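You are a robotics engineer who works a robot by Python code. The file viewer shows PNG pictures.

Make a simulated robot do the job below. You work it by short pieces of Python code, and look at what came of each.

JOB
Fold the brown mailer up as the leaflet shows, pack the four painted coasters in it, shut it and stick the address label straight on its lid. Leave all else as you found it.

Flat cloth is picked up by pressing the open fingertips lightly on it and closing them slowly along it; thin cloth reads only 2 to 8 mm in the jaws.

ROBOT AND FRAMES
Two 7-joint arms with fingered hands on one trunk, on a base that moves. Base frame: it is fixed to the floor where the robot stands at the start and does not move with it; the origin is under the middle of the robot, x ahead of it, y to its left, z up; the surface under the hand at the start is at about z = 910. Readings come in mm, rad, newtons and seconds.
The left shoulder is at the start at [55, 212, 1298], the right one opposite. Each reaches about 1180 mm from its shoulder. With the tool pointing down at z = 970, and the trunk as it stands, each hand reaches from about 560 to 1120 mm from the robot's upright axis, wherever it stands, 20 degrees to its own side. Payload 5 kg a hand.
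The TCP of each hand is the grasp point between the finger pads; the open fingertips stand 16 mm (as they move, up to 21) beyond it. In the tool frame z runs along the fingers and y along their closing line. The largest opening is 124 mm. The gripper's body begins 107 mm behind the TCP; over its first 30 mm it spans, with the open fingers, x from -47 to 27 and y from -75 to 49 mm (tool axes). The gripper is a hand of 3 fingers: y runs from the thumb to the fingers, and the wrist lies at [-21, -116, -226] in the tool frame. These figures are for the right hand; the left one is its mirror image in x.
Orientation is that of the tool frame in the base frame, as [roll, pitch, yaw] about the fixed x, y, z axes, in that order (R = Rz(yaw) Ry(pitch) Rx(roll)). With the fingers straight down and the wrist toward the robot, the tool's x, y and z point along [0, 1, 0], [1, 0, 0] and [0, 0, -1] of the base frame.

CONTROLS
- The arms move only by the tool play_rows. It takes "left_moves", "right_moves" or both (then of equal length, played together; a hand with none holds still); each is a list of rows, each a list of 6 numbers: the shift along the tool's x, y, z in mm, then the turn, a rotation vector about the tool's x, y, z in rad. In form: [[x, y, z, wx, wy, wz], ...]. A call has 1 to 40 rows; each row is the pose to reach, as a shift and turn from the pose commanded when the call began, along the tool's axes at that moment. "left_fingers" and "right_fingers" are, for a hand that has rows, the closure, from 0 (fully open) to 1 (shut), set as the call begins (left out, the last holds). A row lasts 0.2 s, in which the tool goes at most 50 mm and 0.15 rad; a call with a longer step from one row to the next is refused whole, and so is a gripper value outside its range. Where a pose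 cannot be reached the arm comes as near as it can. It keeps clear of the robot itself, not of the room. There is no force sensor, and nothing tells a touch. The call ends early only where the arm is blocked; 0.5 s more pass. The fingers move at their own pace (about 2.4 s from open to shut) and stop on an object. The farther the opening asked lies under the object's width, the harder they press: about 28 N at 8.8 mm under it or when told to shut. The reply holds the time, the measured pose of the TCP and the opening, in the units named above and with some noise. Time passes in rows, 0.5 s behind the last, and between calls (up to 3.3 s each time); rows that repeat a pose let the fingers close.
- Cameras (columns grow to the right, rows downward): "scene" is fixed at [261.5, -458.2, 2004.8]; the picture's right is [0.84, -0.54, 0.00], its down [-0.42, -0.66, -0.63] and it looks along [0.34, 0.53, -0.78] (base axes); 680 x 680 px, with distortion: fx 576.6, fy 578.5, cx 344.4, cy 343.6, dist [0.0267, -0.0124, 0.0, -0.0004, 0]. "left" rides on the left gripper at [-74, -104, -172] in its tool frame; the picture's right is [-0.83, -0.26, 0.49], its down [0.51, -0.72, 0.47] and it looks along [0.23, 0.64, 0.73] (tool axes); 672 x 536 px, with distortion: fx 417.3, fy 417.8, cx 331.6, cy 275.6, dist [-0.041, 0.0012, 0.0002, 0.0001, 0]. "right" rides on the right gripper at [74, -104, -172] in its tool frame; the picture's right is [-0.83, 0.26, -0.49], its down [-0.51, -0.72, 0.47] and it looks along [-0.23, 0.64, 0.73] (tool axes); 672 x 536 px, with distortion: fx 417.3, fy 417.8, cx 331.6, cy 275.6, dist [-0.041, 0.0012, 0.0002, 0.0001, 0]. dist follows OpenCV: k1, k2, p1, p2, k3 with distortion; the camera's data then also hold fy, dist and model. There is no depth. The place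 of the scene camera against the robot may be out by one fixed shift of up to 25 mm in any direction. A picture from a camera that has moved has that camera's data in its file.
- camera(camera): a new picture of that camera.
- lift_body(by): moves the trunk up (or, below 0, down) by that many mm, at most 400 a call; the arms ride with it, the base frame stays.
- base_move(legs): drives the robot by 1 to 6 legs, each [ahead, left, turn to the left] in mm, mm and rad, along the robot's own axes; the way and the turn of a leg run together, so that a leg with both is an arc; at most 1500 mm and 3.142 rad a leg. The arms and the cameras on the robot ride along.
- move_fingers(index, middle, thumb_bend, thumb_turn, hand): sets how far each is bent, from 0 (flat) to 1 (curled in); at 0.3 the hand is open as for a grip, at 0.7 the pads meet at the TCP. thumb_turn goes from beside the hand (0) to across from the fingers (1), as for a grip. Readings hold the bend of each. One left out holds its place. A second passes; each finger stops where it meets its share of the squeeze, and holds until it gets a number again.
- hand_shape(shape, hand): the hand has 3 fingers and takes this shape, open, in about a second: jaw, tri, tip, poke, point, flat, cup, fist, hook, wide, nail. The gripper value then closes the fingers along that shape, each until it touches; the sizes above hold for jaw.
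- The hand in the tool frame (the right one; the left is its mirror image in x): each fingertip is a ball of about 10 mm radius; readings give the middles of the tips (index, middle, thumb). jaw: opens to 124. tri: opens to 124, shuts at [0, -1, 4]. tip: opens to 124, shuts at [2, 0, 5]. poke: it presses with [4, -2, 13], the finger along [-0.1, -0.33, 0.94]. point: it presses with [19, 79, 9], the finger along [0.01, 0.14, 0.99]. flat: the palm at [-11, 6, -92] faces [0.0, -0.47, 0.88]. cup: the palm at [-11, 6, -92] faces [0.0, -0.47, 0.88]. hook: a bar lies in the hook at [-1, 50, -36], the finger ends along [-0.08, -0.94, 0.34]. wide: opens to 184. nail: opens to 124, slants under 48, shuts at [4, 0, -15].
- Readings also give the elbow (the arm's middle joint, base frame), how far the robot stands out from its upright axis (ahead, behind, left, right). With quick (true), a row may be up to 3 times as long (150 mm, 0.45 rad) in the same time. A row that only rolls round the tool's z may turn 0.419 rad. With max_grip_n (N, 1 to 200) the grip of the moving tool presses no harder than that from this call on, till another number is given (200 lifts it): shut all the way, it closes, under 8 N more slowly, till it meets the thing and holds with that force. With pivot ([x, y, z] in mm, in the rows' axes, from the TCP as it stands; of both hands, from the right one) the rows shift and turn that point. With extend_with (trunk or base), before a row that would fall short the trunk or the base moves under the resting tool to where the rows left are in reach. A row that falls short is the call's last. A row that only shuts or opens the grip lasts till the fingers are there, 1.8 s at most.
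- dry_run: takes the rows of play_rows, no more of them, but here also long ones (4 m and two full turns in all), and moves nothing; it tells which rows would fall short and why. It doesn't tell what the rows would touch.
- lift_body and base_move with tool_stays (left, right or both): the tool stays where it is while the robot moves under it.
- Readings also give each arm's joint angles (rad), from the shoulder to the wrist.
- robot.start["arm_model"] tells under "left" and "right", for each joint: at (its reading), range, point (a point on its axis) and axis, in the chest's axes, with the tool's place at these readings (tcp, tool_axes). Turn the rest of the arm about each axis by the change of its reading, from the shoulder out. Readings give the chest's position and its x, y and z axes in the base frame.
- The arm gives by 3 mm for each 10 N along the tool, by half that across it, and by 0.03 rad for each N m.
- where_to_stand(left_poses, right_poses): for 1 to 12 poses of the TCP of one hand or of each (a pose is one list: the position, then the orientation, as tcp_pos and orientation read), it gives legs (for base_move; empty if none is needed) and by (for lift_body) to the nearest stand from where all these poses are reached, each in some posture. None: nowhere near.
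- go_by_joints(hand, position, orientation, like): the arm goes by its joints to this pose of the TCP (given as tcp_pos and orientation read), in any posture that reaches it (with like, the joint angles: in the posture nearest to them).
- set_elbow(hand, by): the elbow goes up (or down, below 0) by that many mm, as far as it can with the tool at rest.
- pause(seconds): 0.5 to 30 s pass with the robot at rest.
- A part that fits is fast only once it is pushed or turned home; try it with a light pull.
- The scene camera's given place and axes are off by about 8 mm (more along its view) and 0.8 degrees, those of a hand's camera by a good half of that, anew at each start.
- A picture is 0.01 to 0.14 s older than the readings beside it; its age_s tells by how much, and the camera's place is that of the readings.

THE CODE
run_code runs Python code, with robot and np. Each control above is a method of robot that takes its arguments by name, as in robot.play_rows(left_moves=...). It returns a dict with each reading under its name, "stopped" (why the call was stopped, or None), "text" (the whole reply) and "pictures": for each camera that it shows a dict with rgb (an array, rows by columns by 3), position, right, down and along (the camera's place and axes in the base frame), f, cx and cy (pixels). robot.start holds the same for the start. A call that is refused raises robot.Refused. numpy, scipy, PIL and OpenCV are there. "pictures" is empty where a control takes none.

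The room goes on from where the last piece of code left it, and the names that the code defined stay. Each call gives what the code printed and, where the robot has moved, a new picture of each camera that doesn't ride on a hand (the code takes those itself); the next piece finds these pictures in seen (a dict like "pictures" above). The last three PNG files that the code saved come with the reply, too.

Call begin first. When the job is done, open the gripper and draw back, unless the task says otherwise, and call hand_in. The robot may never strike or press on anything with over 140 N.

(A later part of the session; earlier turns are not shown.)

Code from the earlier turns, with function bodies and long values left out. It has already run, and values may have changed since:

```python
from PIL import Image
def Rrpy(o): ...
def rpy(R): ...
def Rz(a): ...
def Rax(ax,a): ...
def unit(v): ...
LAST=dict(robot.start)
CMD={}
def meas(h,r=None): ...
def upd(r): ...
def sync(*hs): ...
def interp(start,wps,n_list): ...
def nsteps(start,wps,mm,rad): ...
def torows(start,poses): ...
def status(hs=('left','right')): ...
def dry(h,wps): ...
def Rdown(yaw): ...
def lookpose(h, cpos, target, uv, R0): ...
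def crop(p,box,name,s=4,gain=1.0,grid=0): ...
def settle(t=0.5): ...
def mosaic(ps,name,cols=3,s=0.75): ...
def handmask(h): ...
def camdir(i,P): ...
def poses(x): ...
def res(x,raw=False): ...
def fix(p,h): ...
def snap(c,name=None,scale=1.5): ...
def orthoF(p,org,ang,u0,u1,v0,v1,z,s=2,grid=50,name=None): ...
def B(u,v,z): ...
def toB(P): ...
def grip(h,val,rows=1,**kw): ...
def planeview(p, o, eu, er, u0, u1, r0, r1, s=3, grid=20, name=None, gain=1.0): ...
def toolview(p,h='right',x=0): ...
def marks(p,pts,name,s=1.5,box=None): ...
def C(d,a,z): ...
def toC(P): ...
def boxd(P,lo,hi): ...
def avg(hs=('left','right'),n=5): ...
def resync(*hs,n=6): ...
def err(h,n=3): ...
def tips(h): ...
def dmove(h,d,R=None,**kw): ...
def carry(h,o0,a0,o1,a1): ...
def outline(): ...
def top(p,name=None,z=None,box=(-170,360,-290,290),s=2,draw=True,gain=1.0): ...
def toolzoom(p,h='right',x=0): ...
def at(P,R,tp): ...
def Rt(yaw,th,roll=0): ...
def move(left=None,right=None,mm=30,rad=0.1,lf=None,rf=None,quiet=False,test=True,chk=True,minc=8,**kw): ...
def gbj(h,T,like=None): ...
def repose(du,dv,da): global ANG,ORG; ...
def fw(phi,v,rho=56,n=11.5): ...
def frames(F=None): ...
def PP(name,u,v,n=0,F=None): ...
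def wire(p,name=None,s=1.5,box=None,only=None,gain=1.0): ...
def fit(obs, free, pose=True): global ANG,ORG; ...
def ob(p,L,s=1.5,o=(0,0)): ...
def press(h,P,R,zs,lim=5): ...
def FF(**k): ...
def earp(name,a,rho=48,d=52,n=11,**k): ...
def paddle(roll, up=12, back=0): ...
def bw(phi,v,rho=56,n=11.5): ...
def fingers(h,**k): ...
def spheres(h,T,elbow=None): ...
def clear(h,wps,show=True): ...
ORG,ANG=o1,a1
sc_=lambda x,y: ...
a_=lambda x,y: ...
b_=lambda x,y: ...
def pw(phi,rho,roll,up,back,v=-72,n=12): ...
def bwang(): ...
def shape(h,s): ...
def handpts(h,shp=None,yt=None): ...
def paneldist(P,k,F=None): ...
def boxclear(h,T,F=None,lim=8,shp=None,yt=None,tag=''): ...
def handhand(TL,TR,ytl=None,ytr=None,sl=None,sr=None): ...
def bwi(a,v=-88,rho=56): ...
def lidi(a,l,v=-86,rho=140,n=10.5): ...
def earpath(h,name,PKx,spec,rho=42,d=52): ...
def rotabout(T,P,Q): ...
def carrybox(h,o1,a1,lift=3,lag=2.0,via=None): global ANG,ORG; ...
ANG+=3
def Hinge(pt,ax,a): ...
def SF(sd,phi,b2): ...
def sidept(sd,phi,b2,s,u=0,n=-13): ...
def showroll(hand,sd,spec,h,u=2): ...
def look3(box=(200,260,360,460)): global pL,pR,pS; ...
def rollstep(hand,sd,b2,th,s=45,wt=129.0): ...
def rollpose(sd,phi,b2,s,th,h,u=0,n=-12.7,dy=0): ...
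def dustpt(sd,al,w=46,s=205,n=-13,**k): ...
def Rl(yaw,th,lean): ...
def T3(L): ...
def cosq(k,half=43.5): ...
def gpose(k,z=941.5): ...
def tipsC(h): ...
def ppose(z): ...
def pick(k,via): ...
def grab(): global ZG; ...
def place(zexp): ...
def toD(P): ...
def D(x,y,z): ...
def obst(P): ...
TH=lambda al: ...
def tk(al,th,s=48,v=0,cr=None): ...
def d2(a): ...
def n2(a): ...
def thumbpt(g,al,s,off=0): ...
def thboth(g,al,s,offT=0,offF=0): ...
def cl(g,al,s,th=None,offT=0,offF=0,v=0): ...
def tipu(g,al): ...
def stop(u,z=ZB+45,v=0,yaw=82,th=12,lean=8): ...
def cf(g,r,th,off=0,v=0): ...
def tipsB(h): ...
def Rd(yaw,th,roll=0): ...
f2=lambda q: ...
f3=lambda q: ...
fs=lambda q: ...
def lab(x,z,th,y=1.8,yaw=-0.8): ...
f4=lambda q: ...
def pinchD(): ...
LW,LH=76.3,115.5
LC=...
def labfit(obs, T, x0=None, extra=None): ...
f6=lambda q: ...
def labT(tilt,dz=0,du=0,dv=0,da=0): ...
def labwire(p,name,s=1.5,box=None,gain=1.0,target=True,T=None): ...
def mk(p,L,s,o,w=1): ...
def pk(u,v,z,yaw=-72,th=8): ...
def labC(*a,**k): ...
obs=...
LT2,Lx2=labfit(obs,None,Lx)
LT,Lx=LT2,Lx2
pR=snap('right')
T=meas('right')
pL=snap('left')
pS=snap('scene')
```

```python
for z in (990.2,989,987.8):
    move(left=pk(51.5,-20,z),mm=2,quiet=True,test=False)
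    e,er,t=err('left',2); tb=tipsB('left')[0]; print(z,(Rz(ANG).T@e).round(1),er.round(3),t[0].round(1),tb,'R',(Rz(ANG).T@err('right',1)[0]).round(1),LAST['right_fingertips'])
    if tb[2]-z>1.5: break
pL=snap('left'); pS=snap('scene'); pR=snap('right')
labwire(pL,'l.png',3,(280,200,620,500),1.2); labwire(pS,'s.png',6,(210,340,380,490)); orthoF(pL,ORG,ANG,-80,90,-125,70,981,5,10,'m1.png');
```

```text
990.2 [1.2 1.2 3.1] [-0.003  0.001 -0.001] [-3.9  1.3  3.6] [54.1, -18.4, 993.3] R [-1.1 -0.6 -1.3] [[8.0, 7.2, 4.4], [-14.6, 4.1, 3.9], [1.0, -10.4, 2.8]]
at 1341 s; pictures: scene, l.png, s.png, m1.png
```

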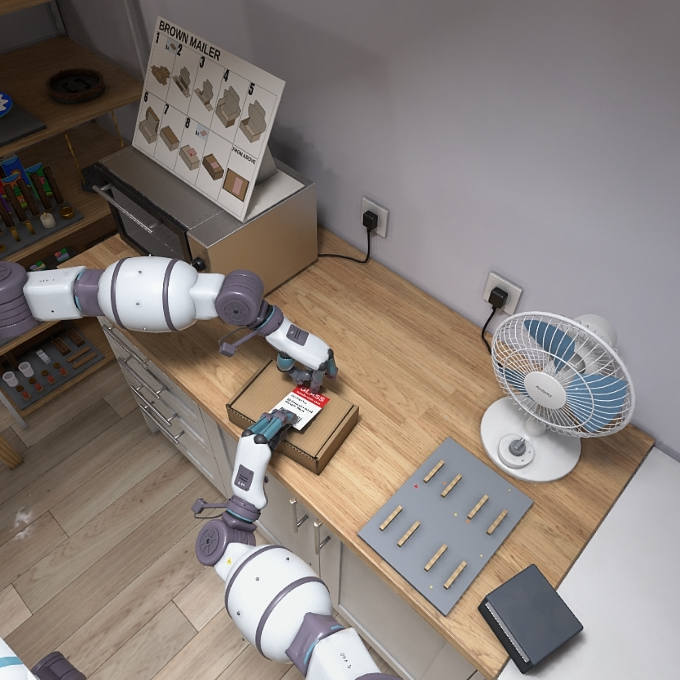

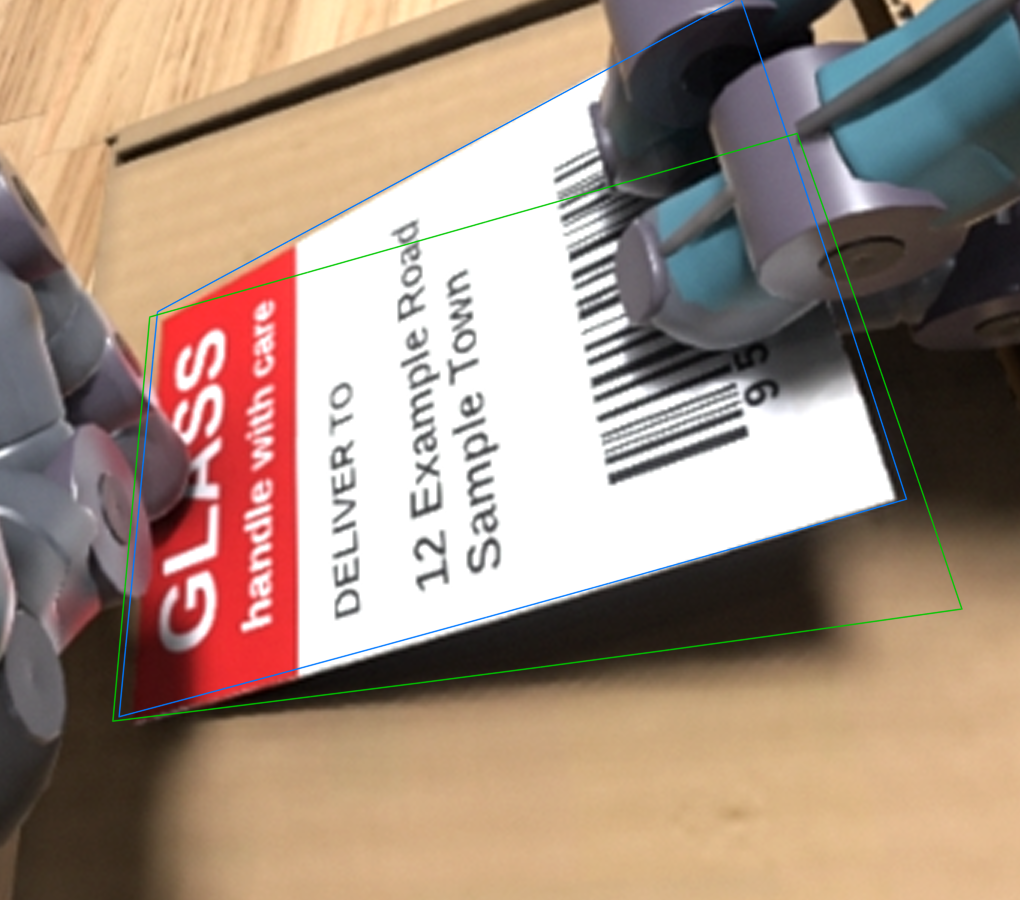

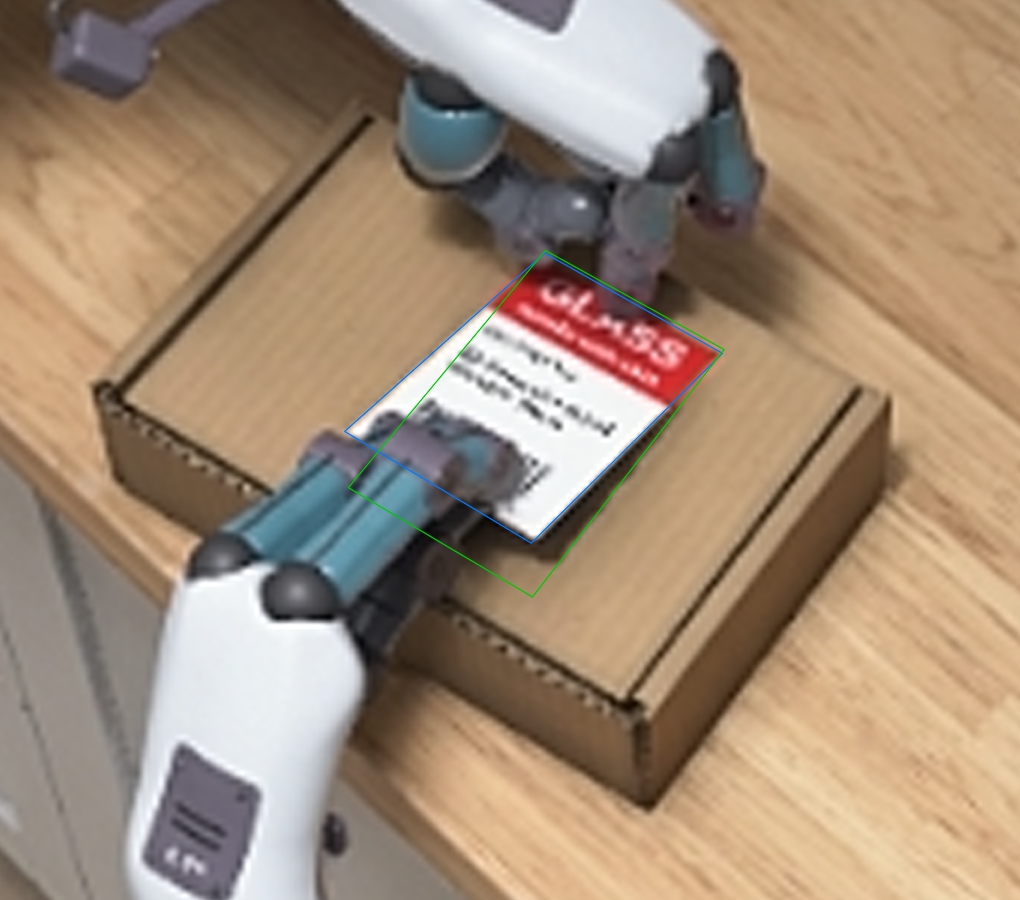

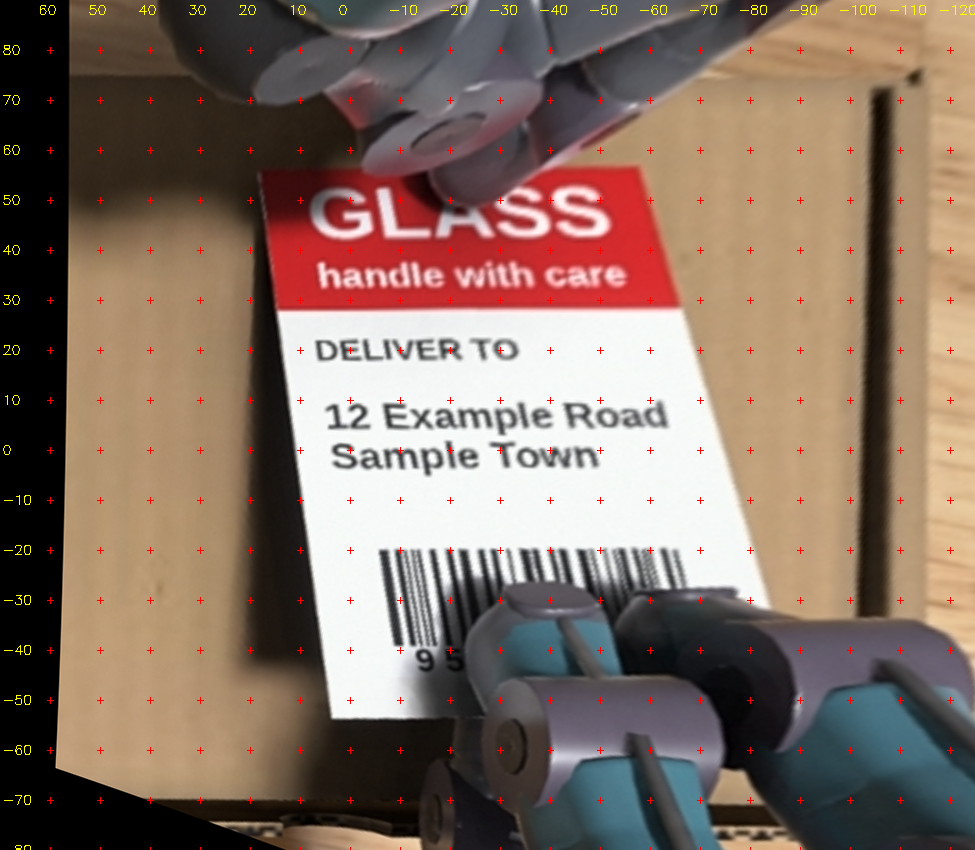

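```python
def swing(deg,c):
    P,R=CMD['right']; Q=Rz(deg); return (c+Q@(P-c),Q@R)
move(right=swing(-1.1,B(51,-19,981)),mm=1,rad=0.01)
settle(0.5)
pL=snap('left'); orthoF(pL,ORG,ANG,-80,90,-125,70,981,5,10,'m1.png')
print(tipsB('left')[0],tipsB('right'),LAST['right_bend'])
```

```text
right pos [ 494.6  109.7 1011.5] err [ 2.3 -0.8 -1.1] rot [-0.004  0.001 -0.004] w 0.5 elb [336.5, -419.4, 1123.6] q [ 1.47  0.82 -1.87  2.07 -1.17 -1.49  1.92]
[52.3, -18.3, 992.1] [[-39.9, -10.4, 1017.1], [-40.7, -33.2, 1016.5], [-44.7, -19.3, 1000.9]] [0.71, 0.71, 0.69, 1.0]
at 1343 s; pictures: scene, m1.png
```

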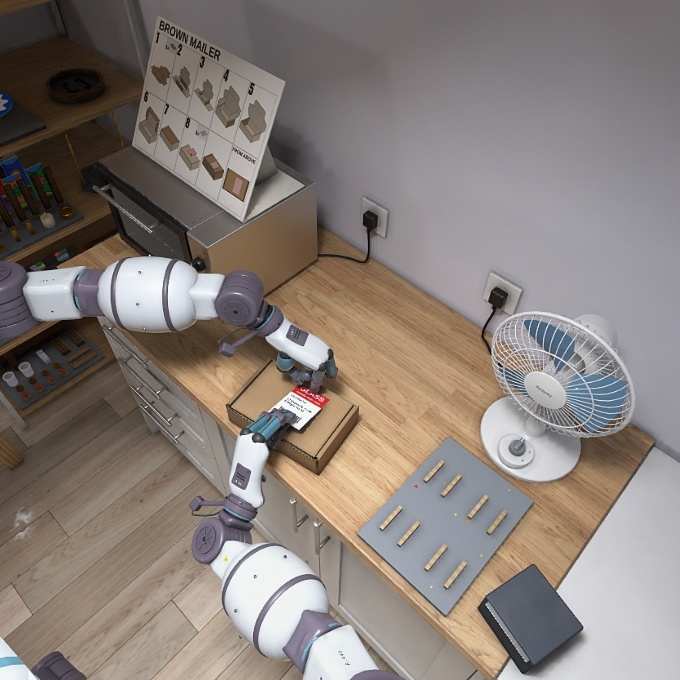

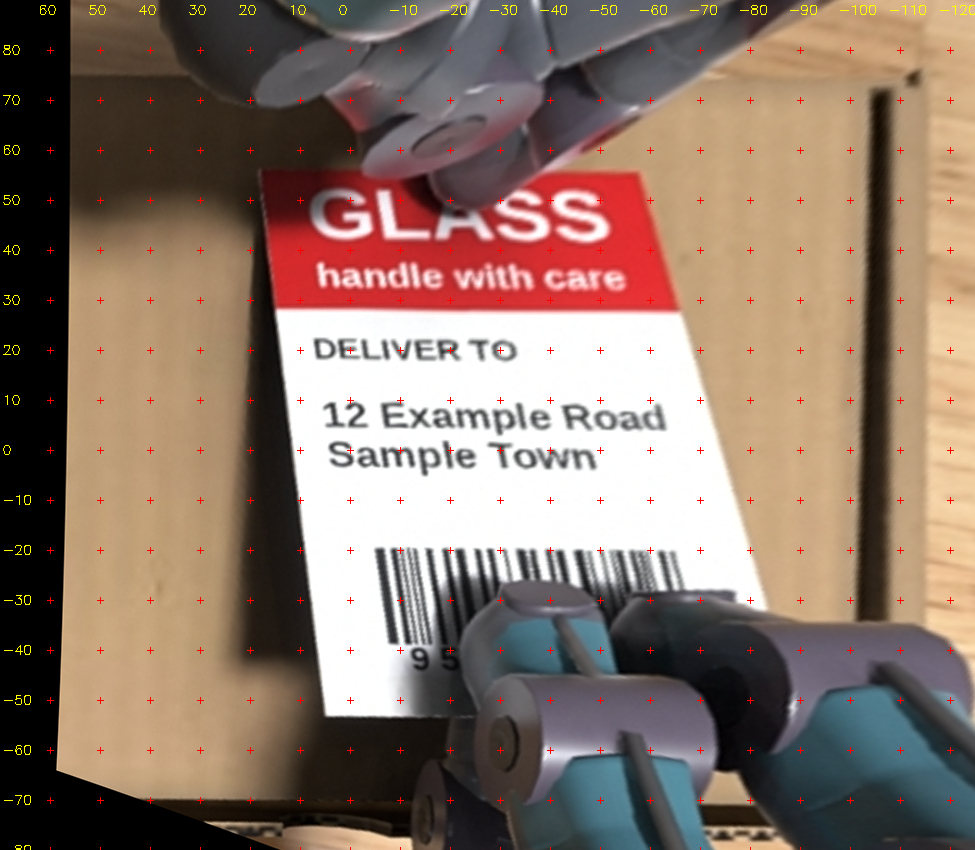

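```python
fingers('right',index=0.61,middle=0.61)
print(tipsB('left')[0],tipsB('right'))
pL=snap('left'); orthoF(pL,ORG,ANG,-80,90,-125,70,981,5,10,'m1.png'); pR=snap('right'); crop(pR,(100,240,440,536),'r.png',3,1.5);
```

```text
[[8.0, 20.6, 3.9], [-14.0, 21.4, 6.8], [-0.1, -10.3, 3.2]] [0.63, 0.61, 0.69, 1.0]
[54.1, -18.9, 992.2] [[-38.0, -8.8, 1030.6], [-34.8, -30.6, 1033.1], [-44.4, -20.1, 1001.4]]
at 1344 s; pictures: scene, m1.png, r.png
```

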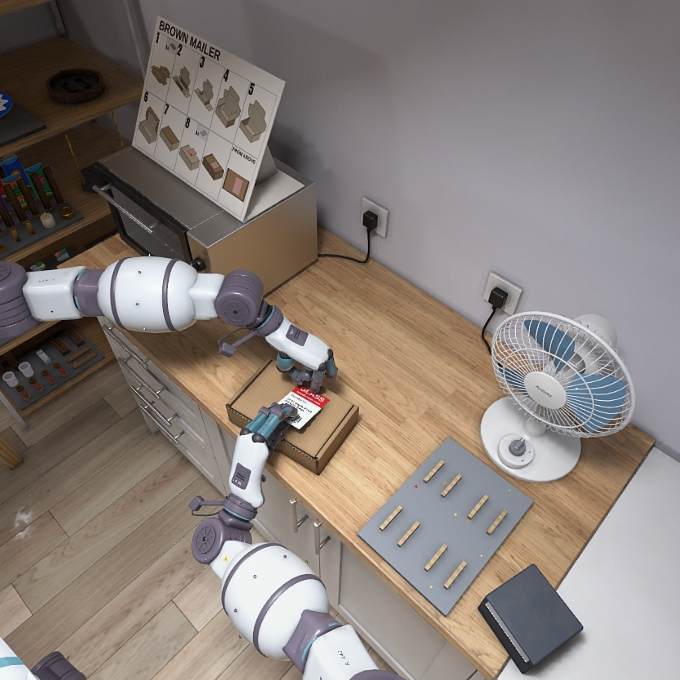

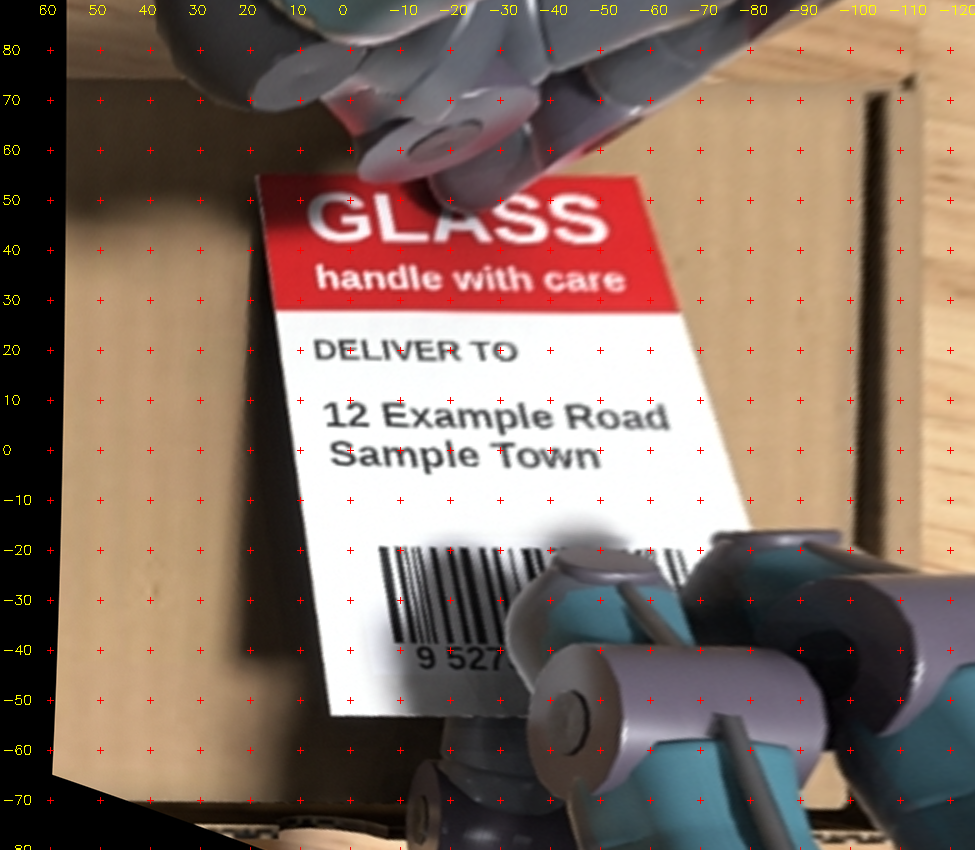

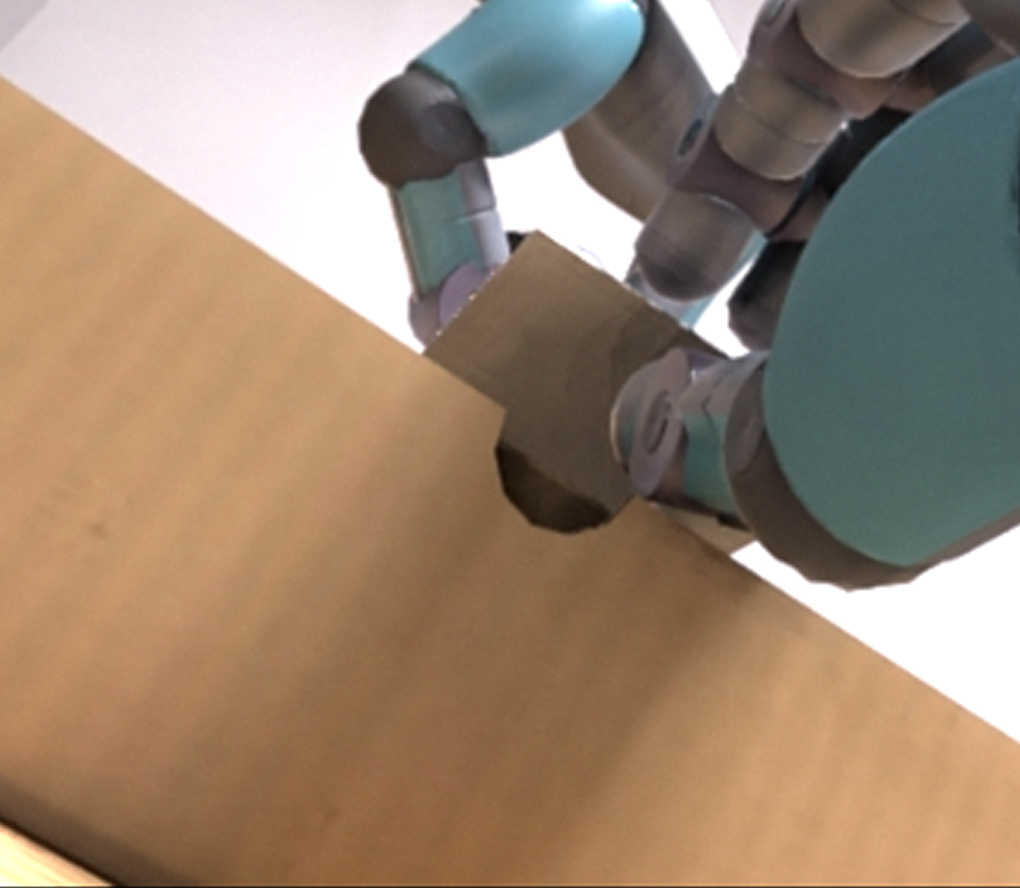

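```python
P,R=CMD['right']; ux=Rz(ANG)@[1,0,0]
move(right=[(P-12*ux+[0,0,-1.5],R)],mm=1.5,quiet=True)
pL=snap('left'); orthoF(pL,ORG,ANG,-80,90,-125,70,981,4,10,'m1.png')
move(right=[(P-28*ux+[0,0,-2],R),(P-45*ux+[0,0,0],R)],mm=1.5)
print(tipsB('left')[0],tipsB('right'))
pL=snap('left'); orthoF(pL,ORG,ANG,-80,90,-125,70,981,5,10,'m2.png'); pS=snap('scene'); labwire(pS,'s.png',6,(210,340,380,490))
```

```text
right pos [ 452.    92.6 1011.8] err [ 0.6  1.  -0.8] rot [-0.002  0.    -0.006] w 19.1 elb [322.6, -434.8, 1117.9] q [ 1.44  0.85 -1.89  2.15 -1.22 -1.54  1.87]
[51.5, -19.2, 990.6] [[-81.7, -6.5, 1032.2], [-82.4, -31.6, 1035.2], [-90.1, -18.2, 1001.2]]
at 1352 s; pictures: scene, m1.png, m2.png, s.png
```

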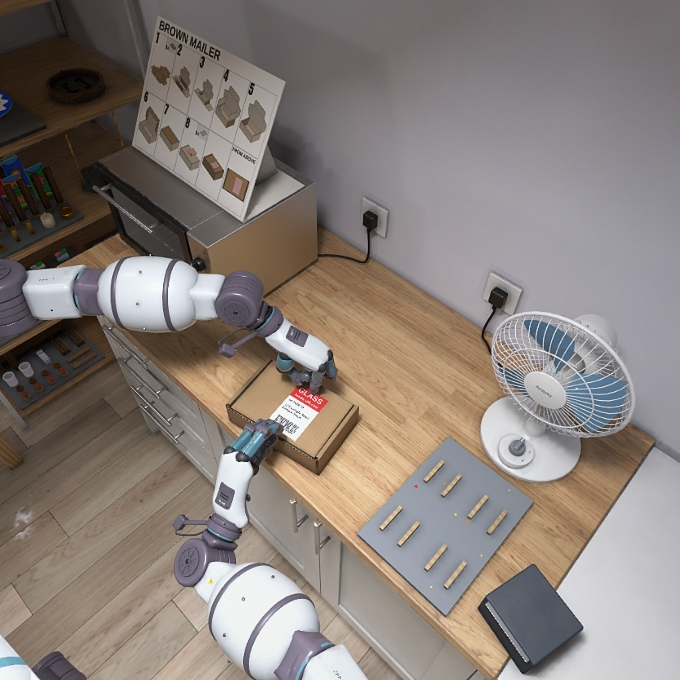

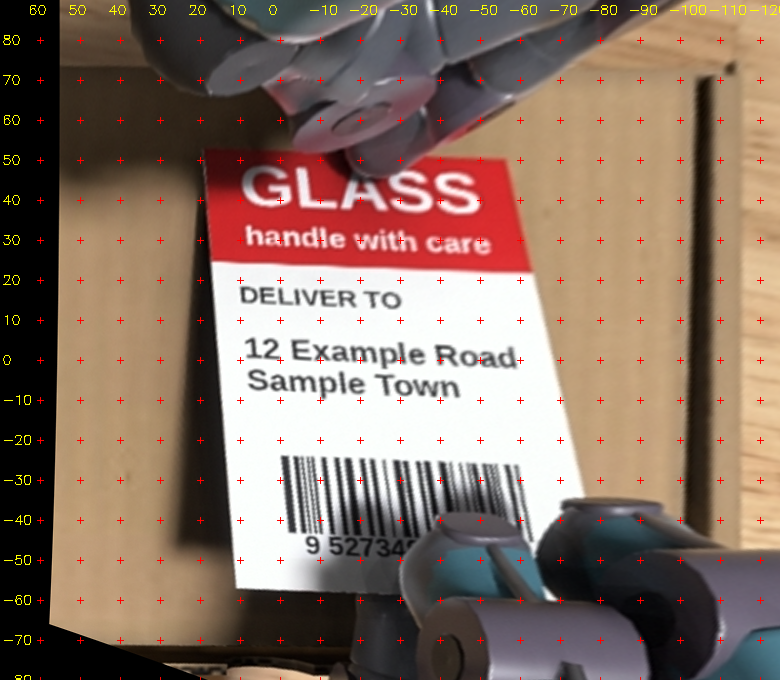

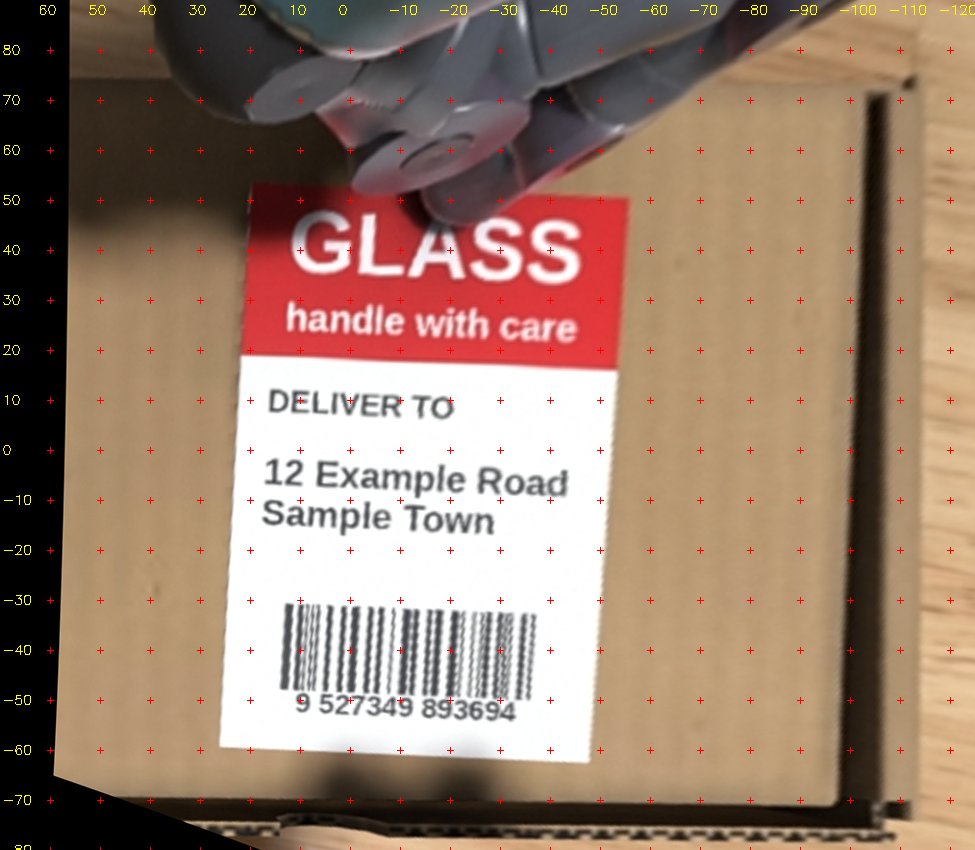

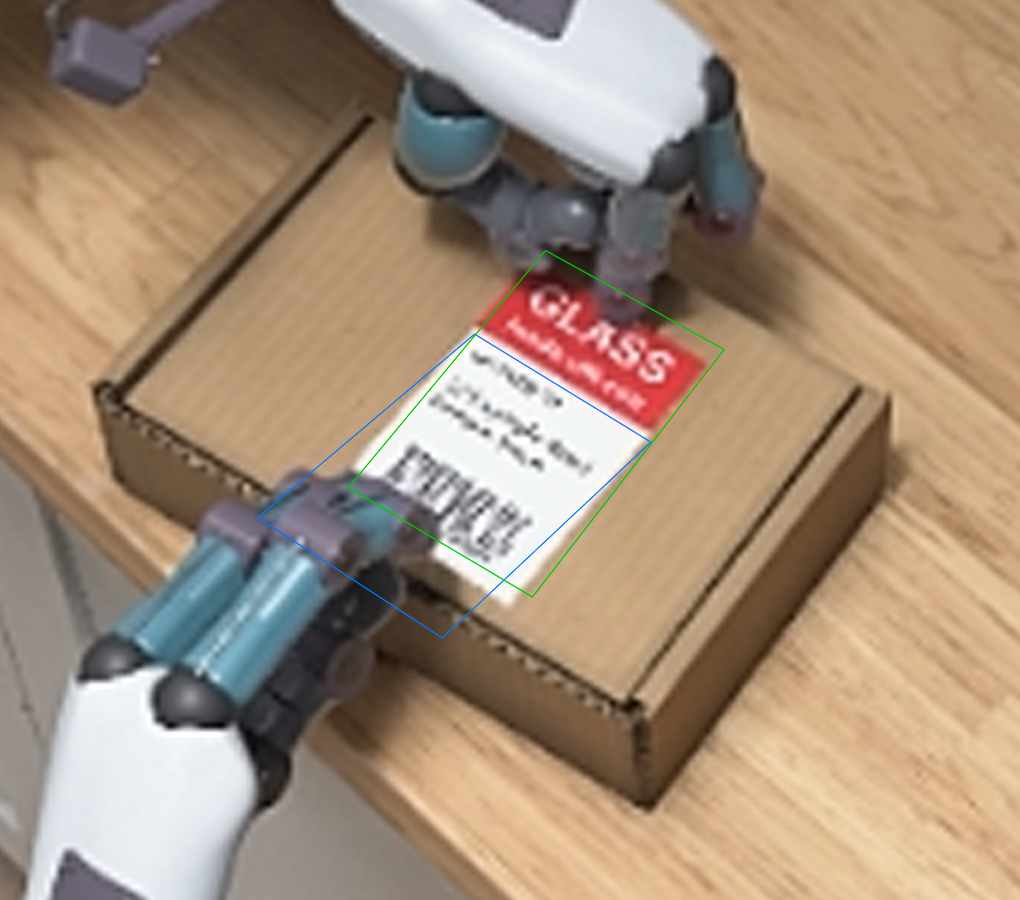

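```python
P,R=CMD['right']
move(right=[(P-30*ux+[0,0,20],R),(B(-110,-170,1080),Rt(10,45))],mm=15,rad=0.06)
move(left=[pk(51.5,-20,1000)],mm=2,quiet=True)
move(left=[pk(55,10,1060),pk(60,40,1075)],mm=10)
settle(0.5)
pL=snap('left'); pS=snap('scene'); pR=snap('right','r')
orthoF(pL,ORG,ANG,-90,90,-125,125,980.5,4,10,'m1.png'); orthoF(pS,ORG,ANG,-90,90,-125,125,980.5,4,10,'m2.png');
```

```text
right pos [ 498.5  -54.8 1078.4] err [-0.6 -0.6 -1.6] rot [ 0.004 -0.002 -0.001] w 19.1 elb [198.7, -623.8, 1268.8] q [ 1.82  1.42 -1.82  2.41 -0.35 -0.77  1.77]
 left pos [ 566.9  213.6 1077.5] err [-1.5  1.1 -1.1] rot [-0.003  0.    -0.002] w 0.6 elb [100.9, 544.5, 1235.3] q [ 1.78  0.6  -1.35  1.55  1.65 -0.94 -0.3 ]
at 1359 s; pictures: scene, r.png, m1.png, m2.png
```

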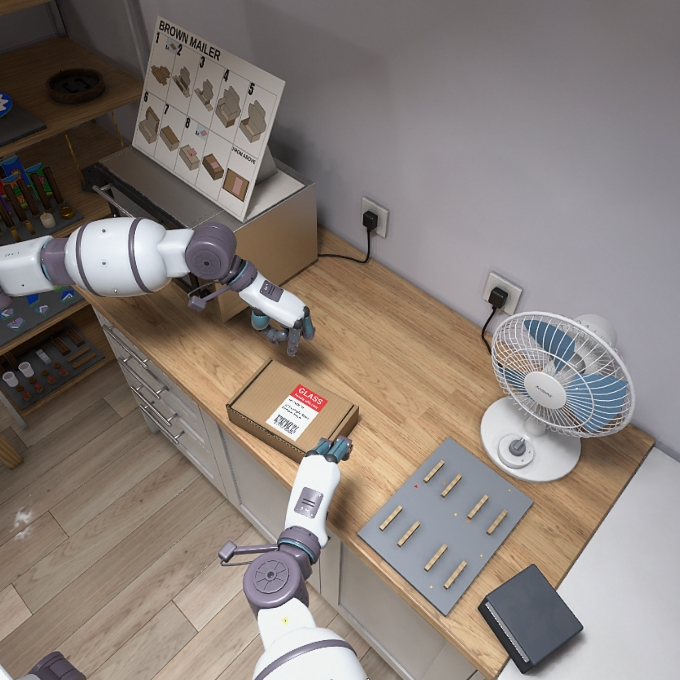

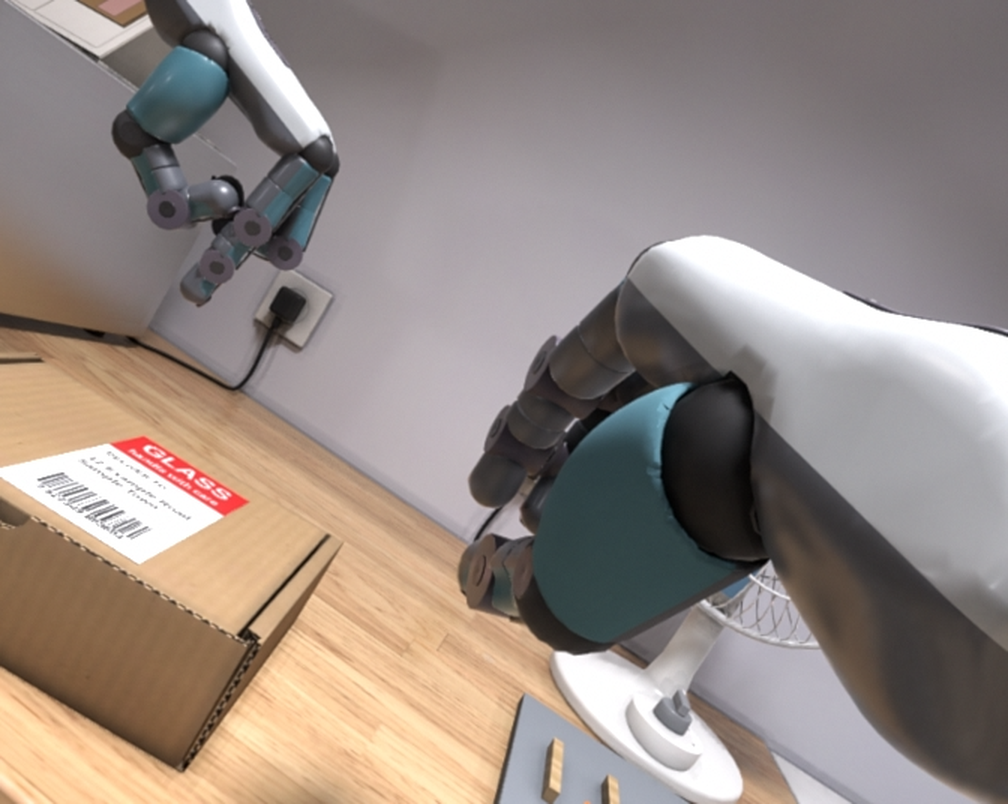

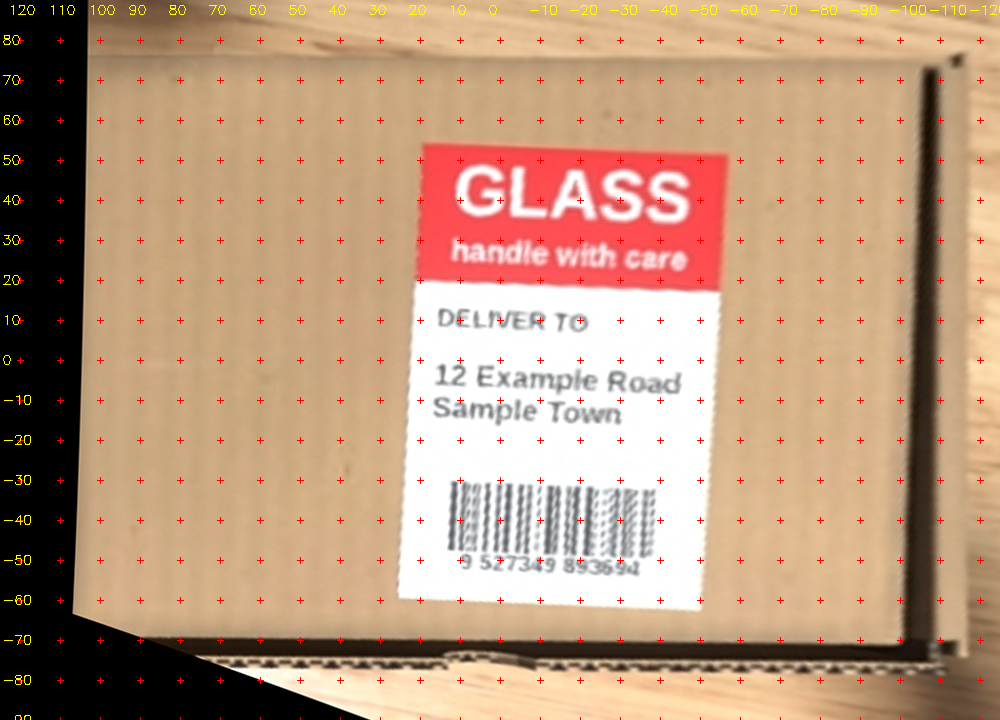

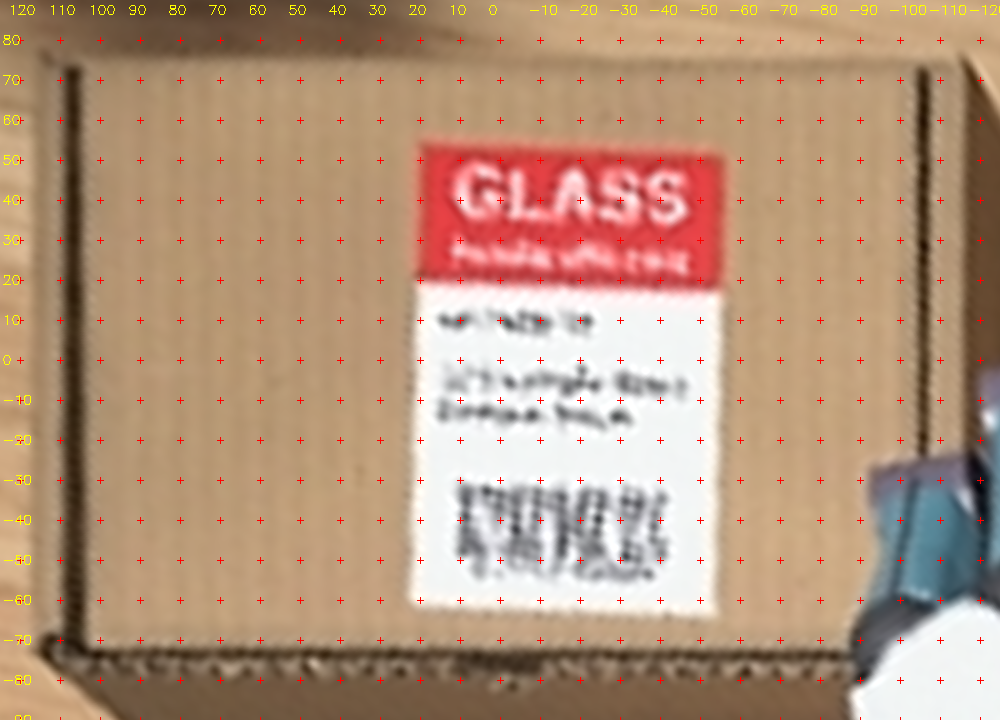

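```python
move(left=[pk(-10,0,1030),pk(-35,-15,1000)],mm=10,quiet=True)
for z in (994,991.5,990,988.8):
    move(left=pk(-35,-15,z),mm=2,quiet=True,test=False)
    e,er,t=err('left',2); tb=tipsB('left')[0]; print(z,(Rz(ANG).T@e).round(1),t[0].round(1),tb)
pR0=snap('right'); pS0=snap('scene')
move(left=pk(-32,-17.5,988.8),mm=0.8,quiet=True,test=False); e,er,t=err('left',2); print((Rz(ANG).T@e).round(1),t[0].round(1),tipsB('left')[0])
pR=snap('right'); pS=snap('scene')
Image.fromarray(np.hstack([crop(q,(0,260,240,460),None,3.2) for q in (pR0,pR)])).save('m1.png')
d=np.abs(pR0['rgb'].astype(int)-pR['rgb'].astype(int)).clip(0,85).astype(np.uint8)*3
Image.fromarray(d[260:460,0:240]).resize((960,800)).save('m2.png')
```

```text
994 [ 0.8 -0.3 -0.6] [-4.   1.4  4.6] [-32.8, -15.3, 992.7]
991.5 [ 0.5  0.5 -1.1] [-4.   1.4  4.6] [-33.0, -14.4, 989.7]
990 [0.7 0.8 0.6] [-4.   1.4  4.6] [-32.8, -14.2, 990.0]
988.8 [ 1.3 -0.6  0.2] [-3.9  1.4  4.4] [-32.0, -15.5, 988.7]
[ 0.7 -1.1  0.5] [-3.7  0.4  4.7] [-29.9, -17.5, 988.3]
at 1371 s; pictures: scene, m1.png, m2.png
```

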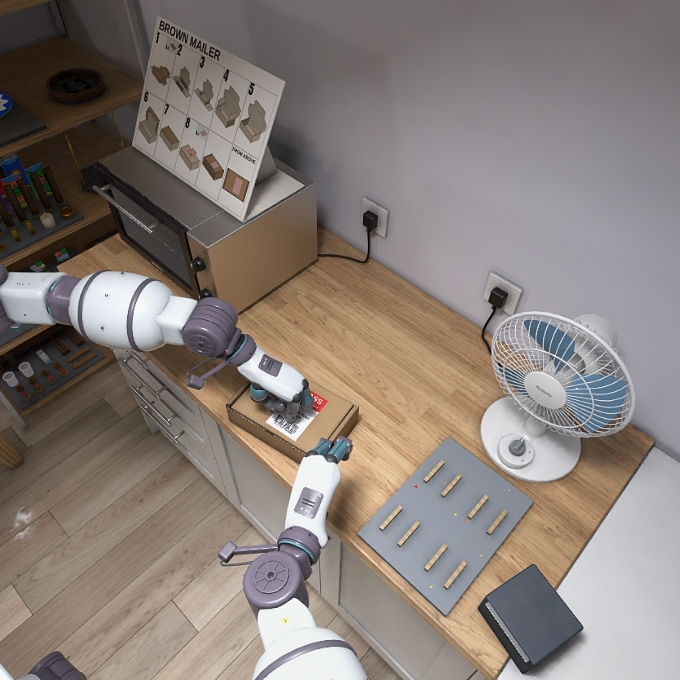

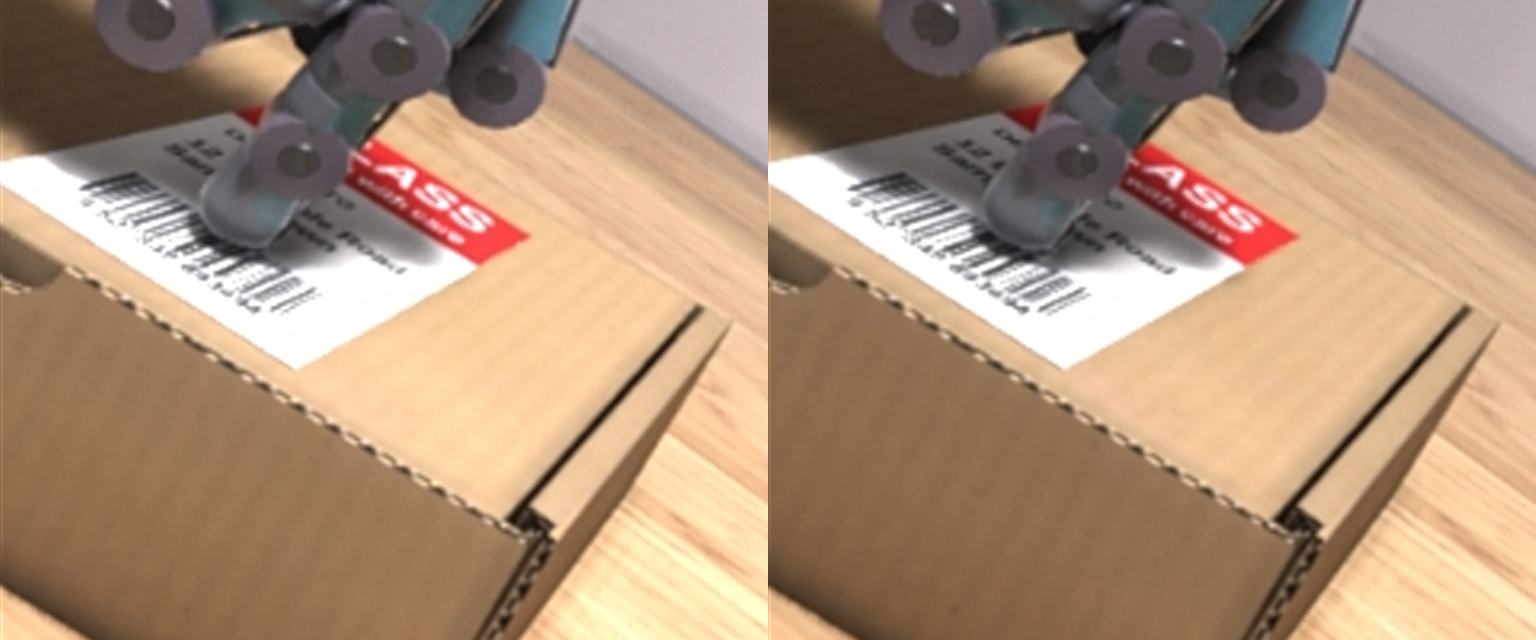

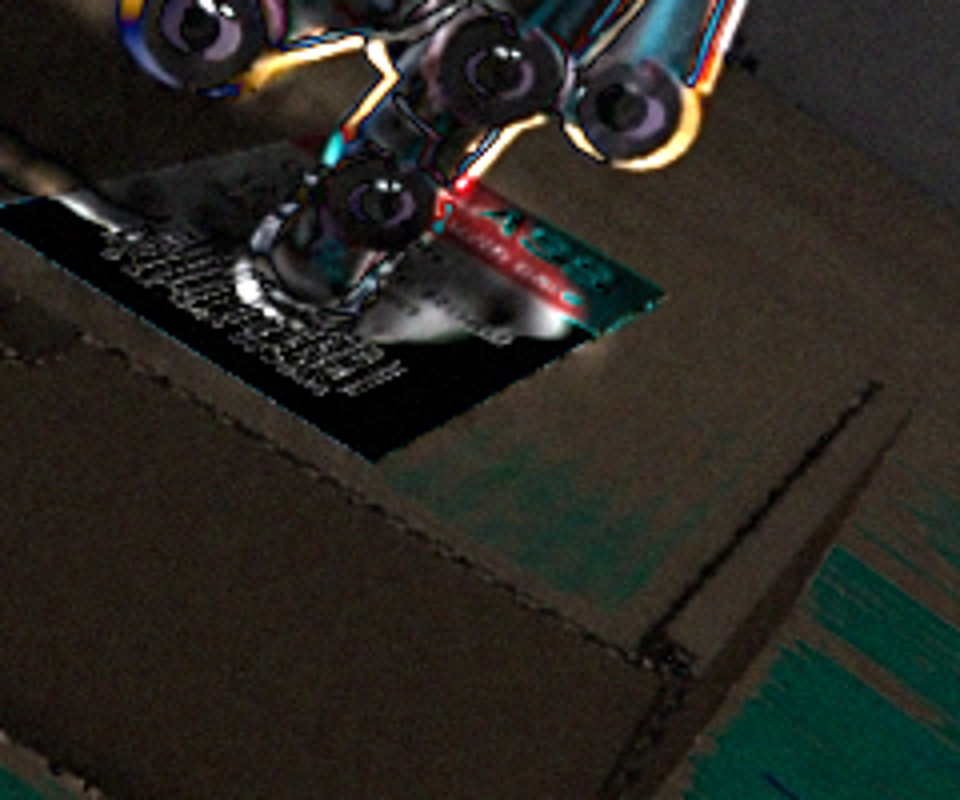

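```python
def cmp(a,b,name='m1.png',box=(0,260,240,460),s=3.2):
    A=crop(a,box,None,s).astype(float); Bm=crop(b,box,None,s).astype(float)
    g1=A.mean(2); g2=Bm.mean(2); g2*=np.median(g1)/np.median(g2)
    Image.fromarray(np.hstack([Bm,np.dstack([g1,g2,g2]).clip(0,255)]).astype(np.uint8)).save(name)
move(left=pk(-32,-17.5,986.8),mm=1,quiet=True,test=False); e,er,t=err('left',2); print((Rz(ANG).T@e).round(1),t[0].round(1),tipsB('left')[0])
pR1=snap('right')
move(left=pk(-28.5,-20.5,986.8),mm=0.8,quiet=True,test=False); e,er,t=err('left',2); print((Rz(ANG).T@e).round(1),t[0].round(1),tipsB('left')[0])
pR=snap('right'); cmp(pR0,pR1,'m1.png'); cmp(pR1,pR,'m2.png')
```

```text
[ 0.4 -0.9  2.1] [-3.7  0.4  4.7] [-30.2, -17.4, 987.9]
[-0.6  1.6  2.3] [-3.8  2.   3.6] [-27.2, -19.4, 989.6]
at 1376 s; pictures: scene, m1.png, m2.png
```

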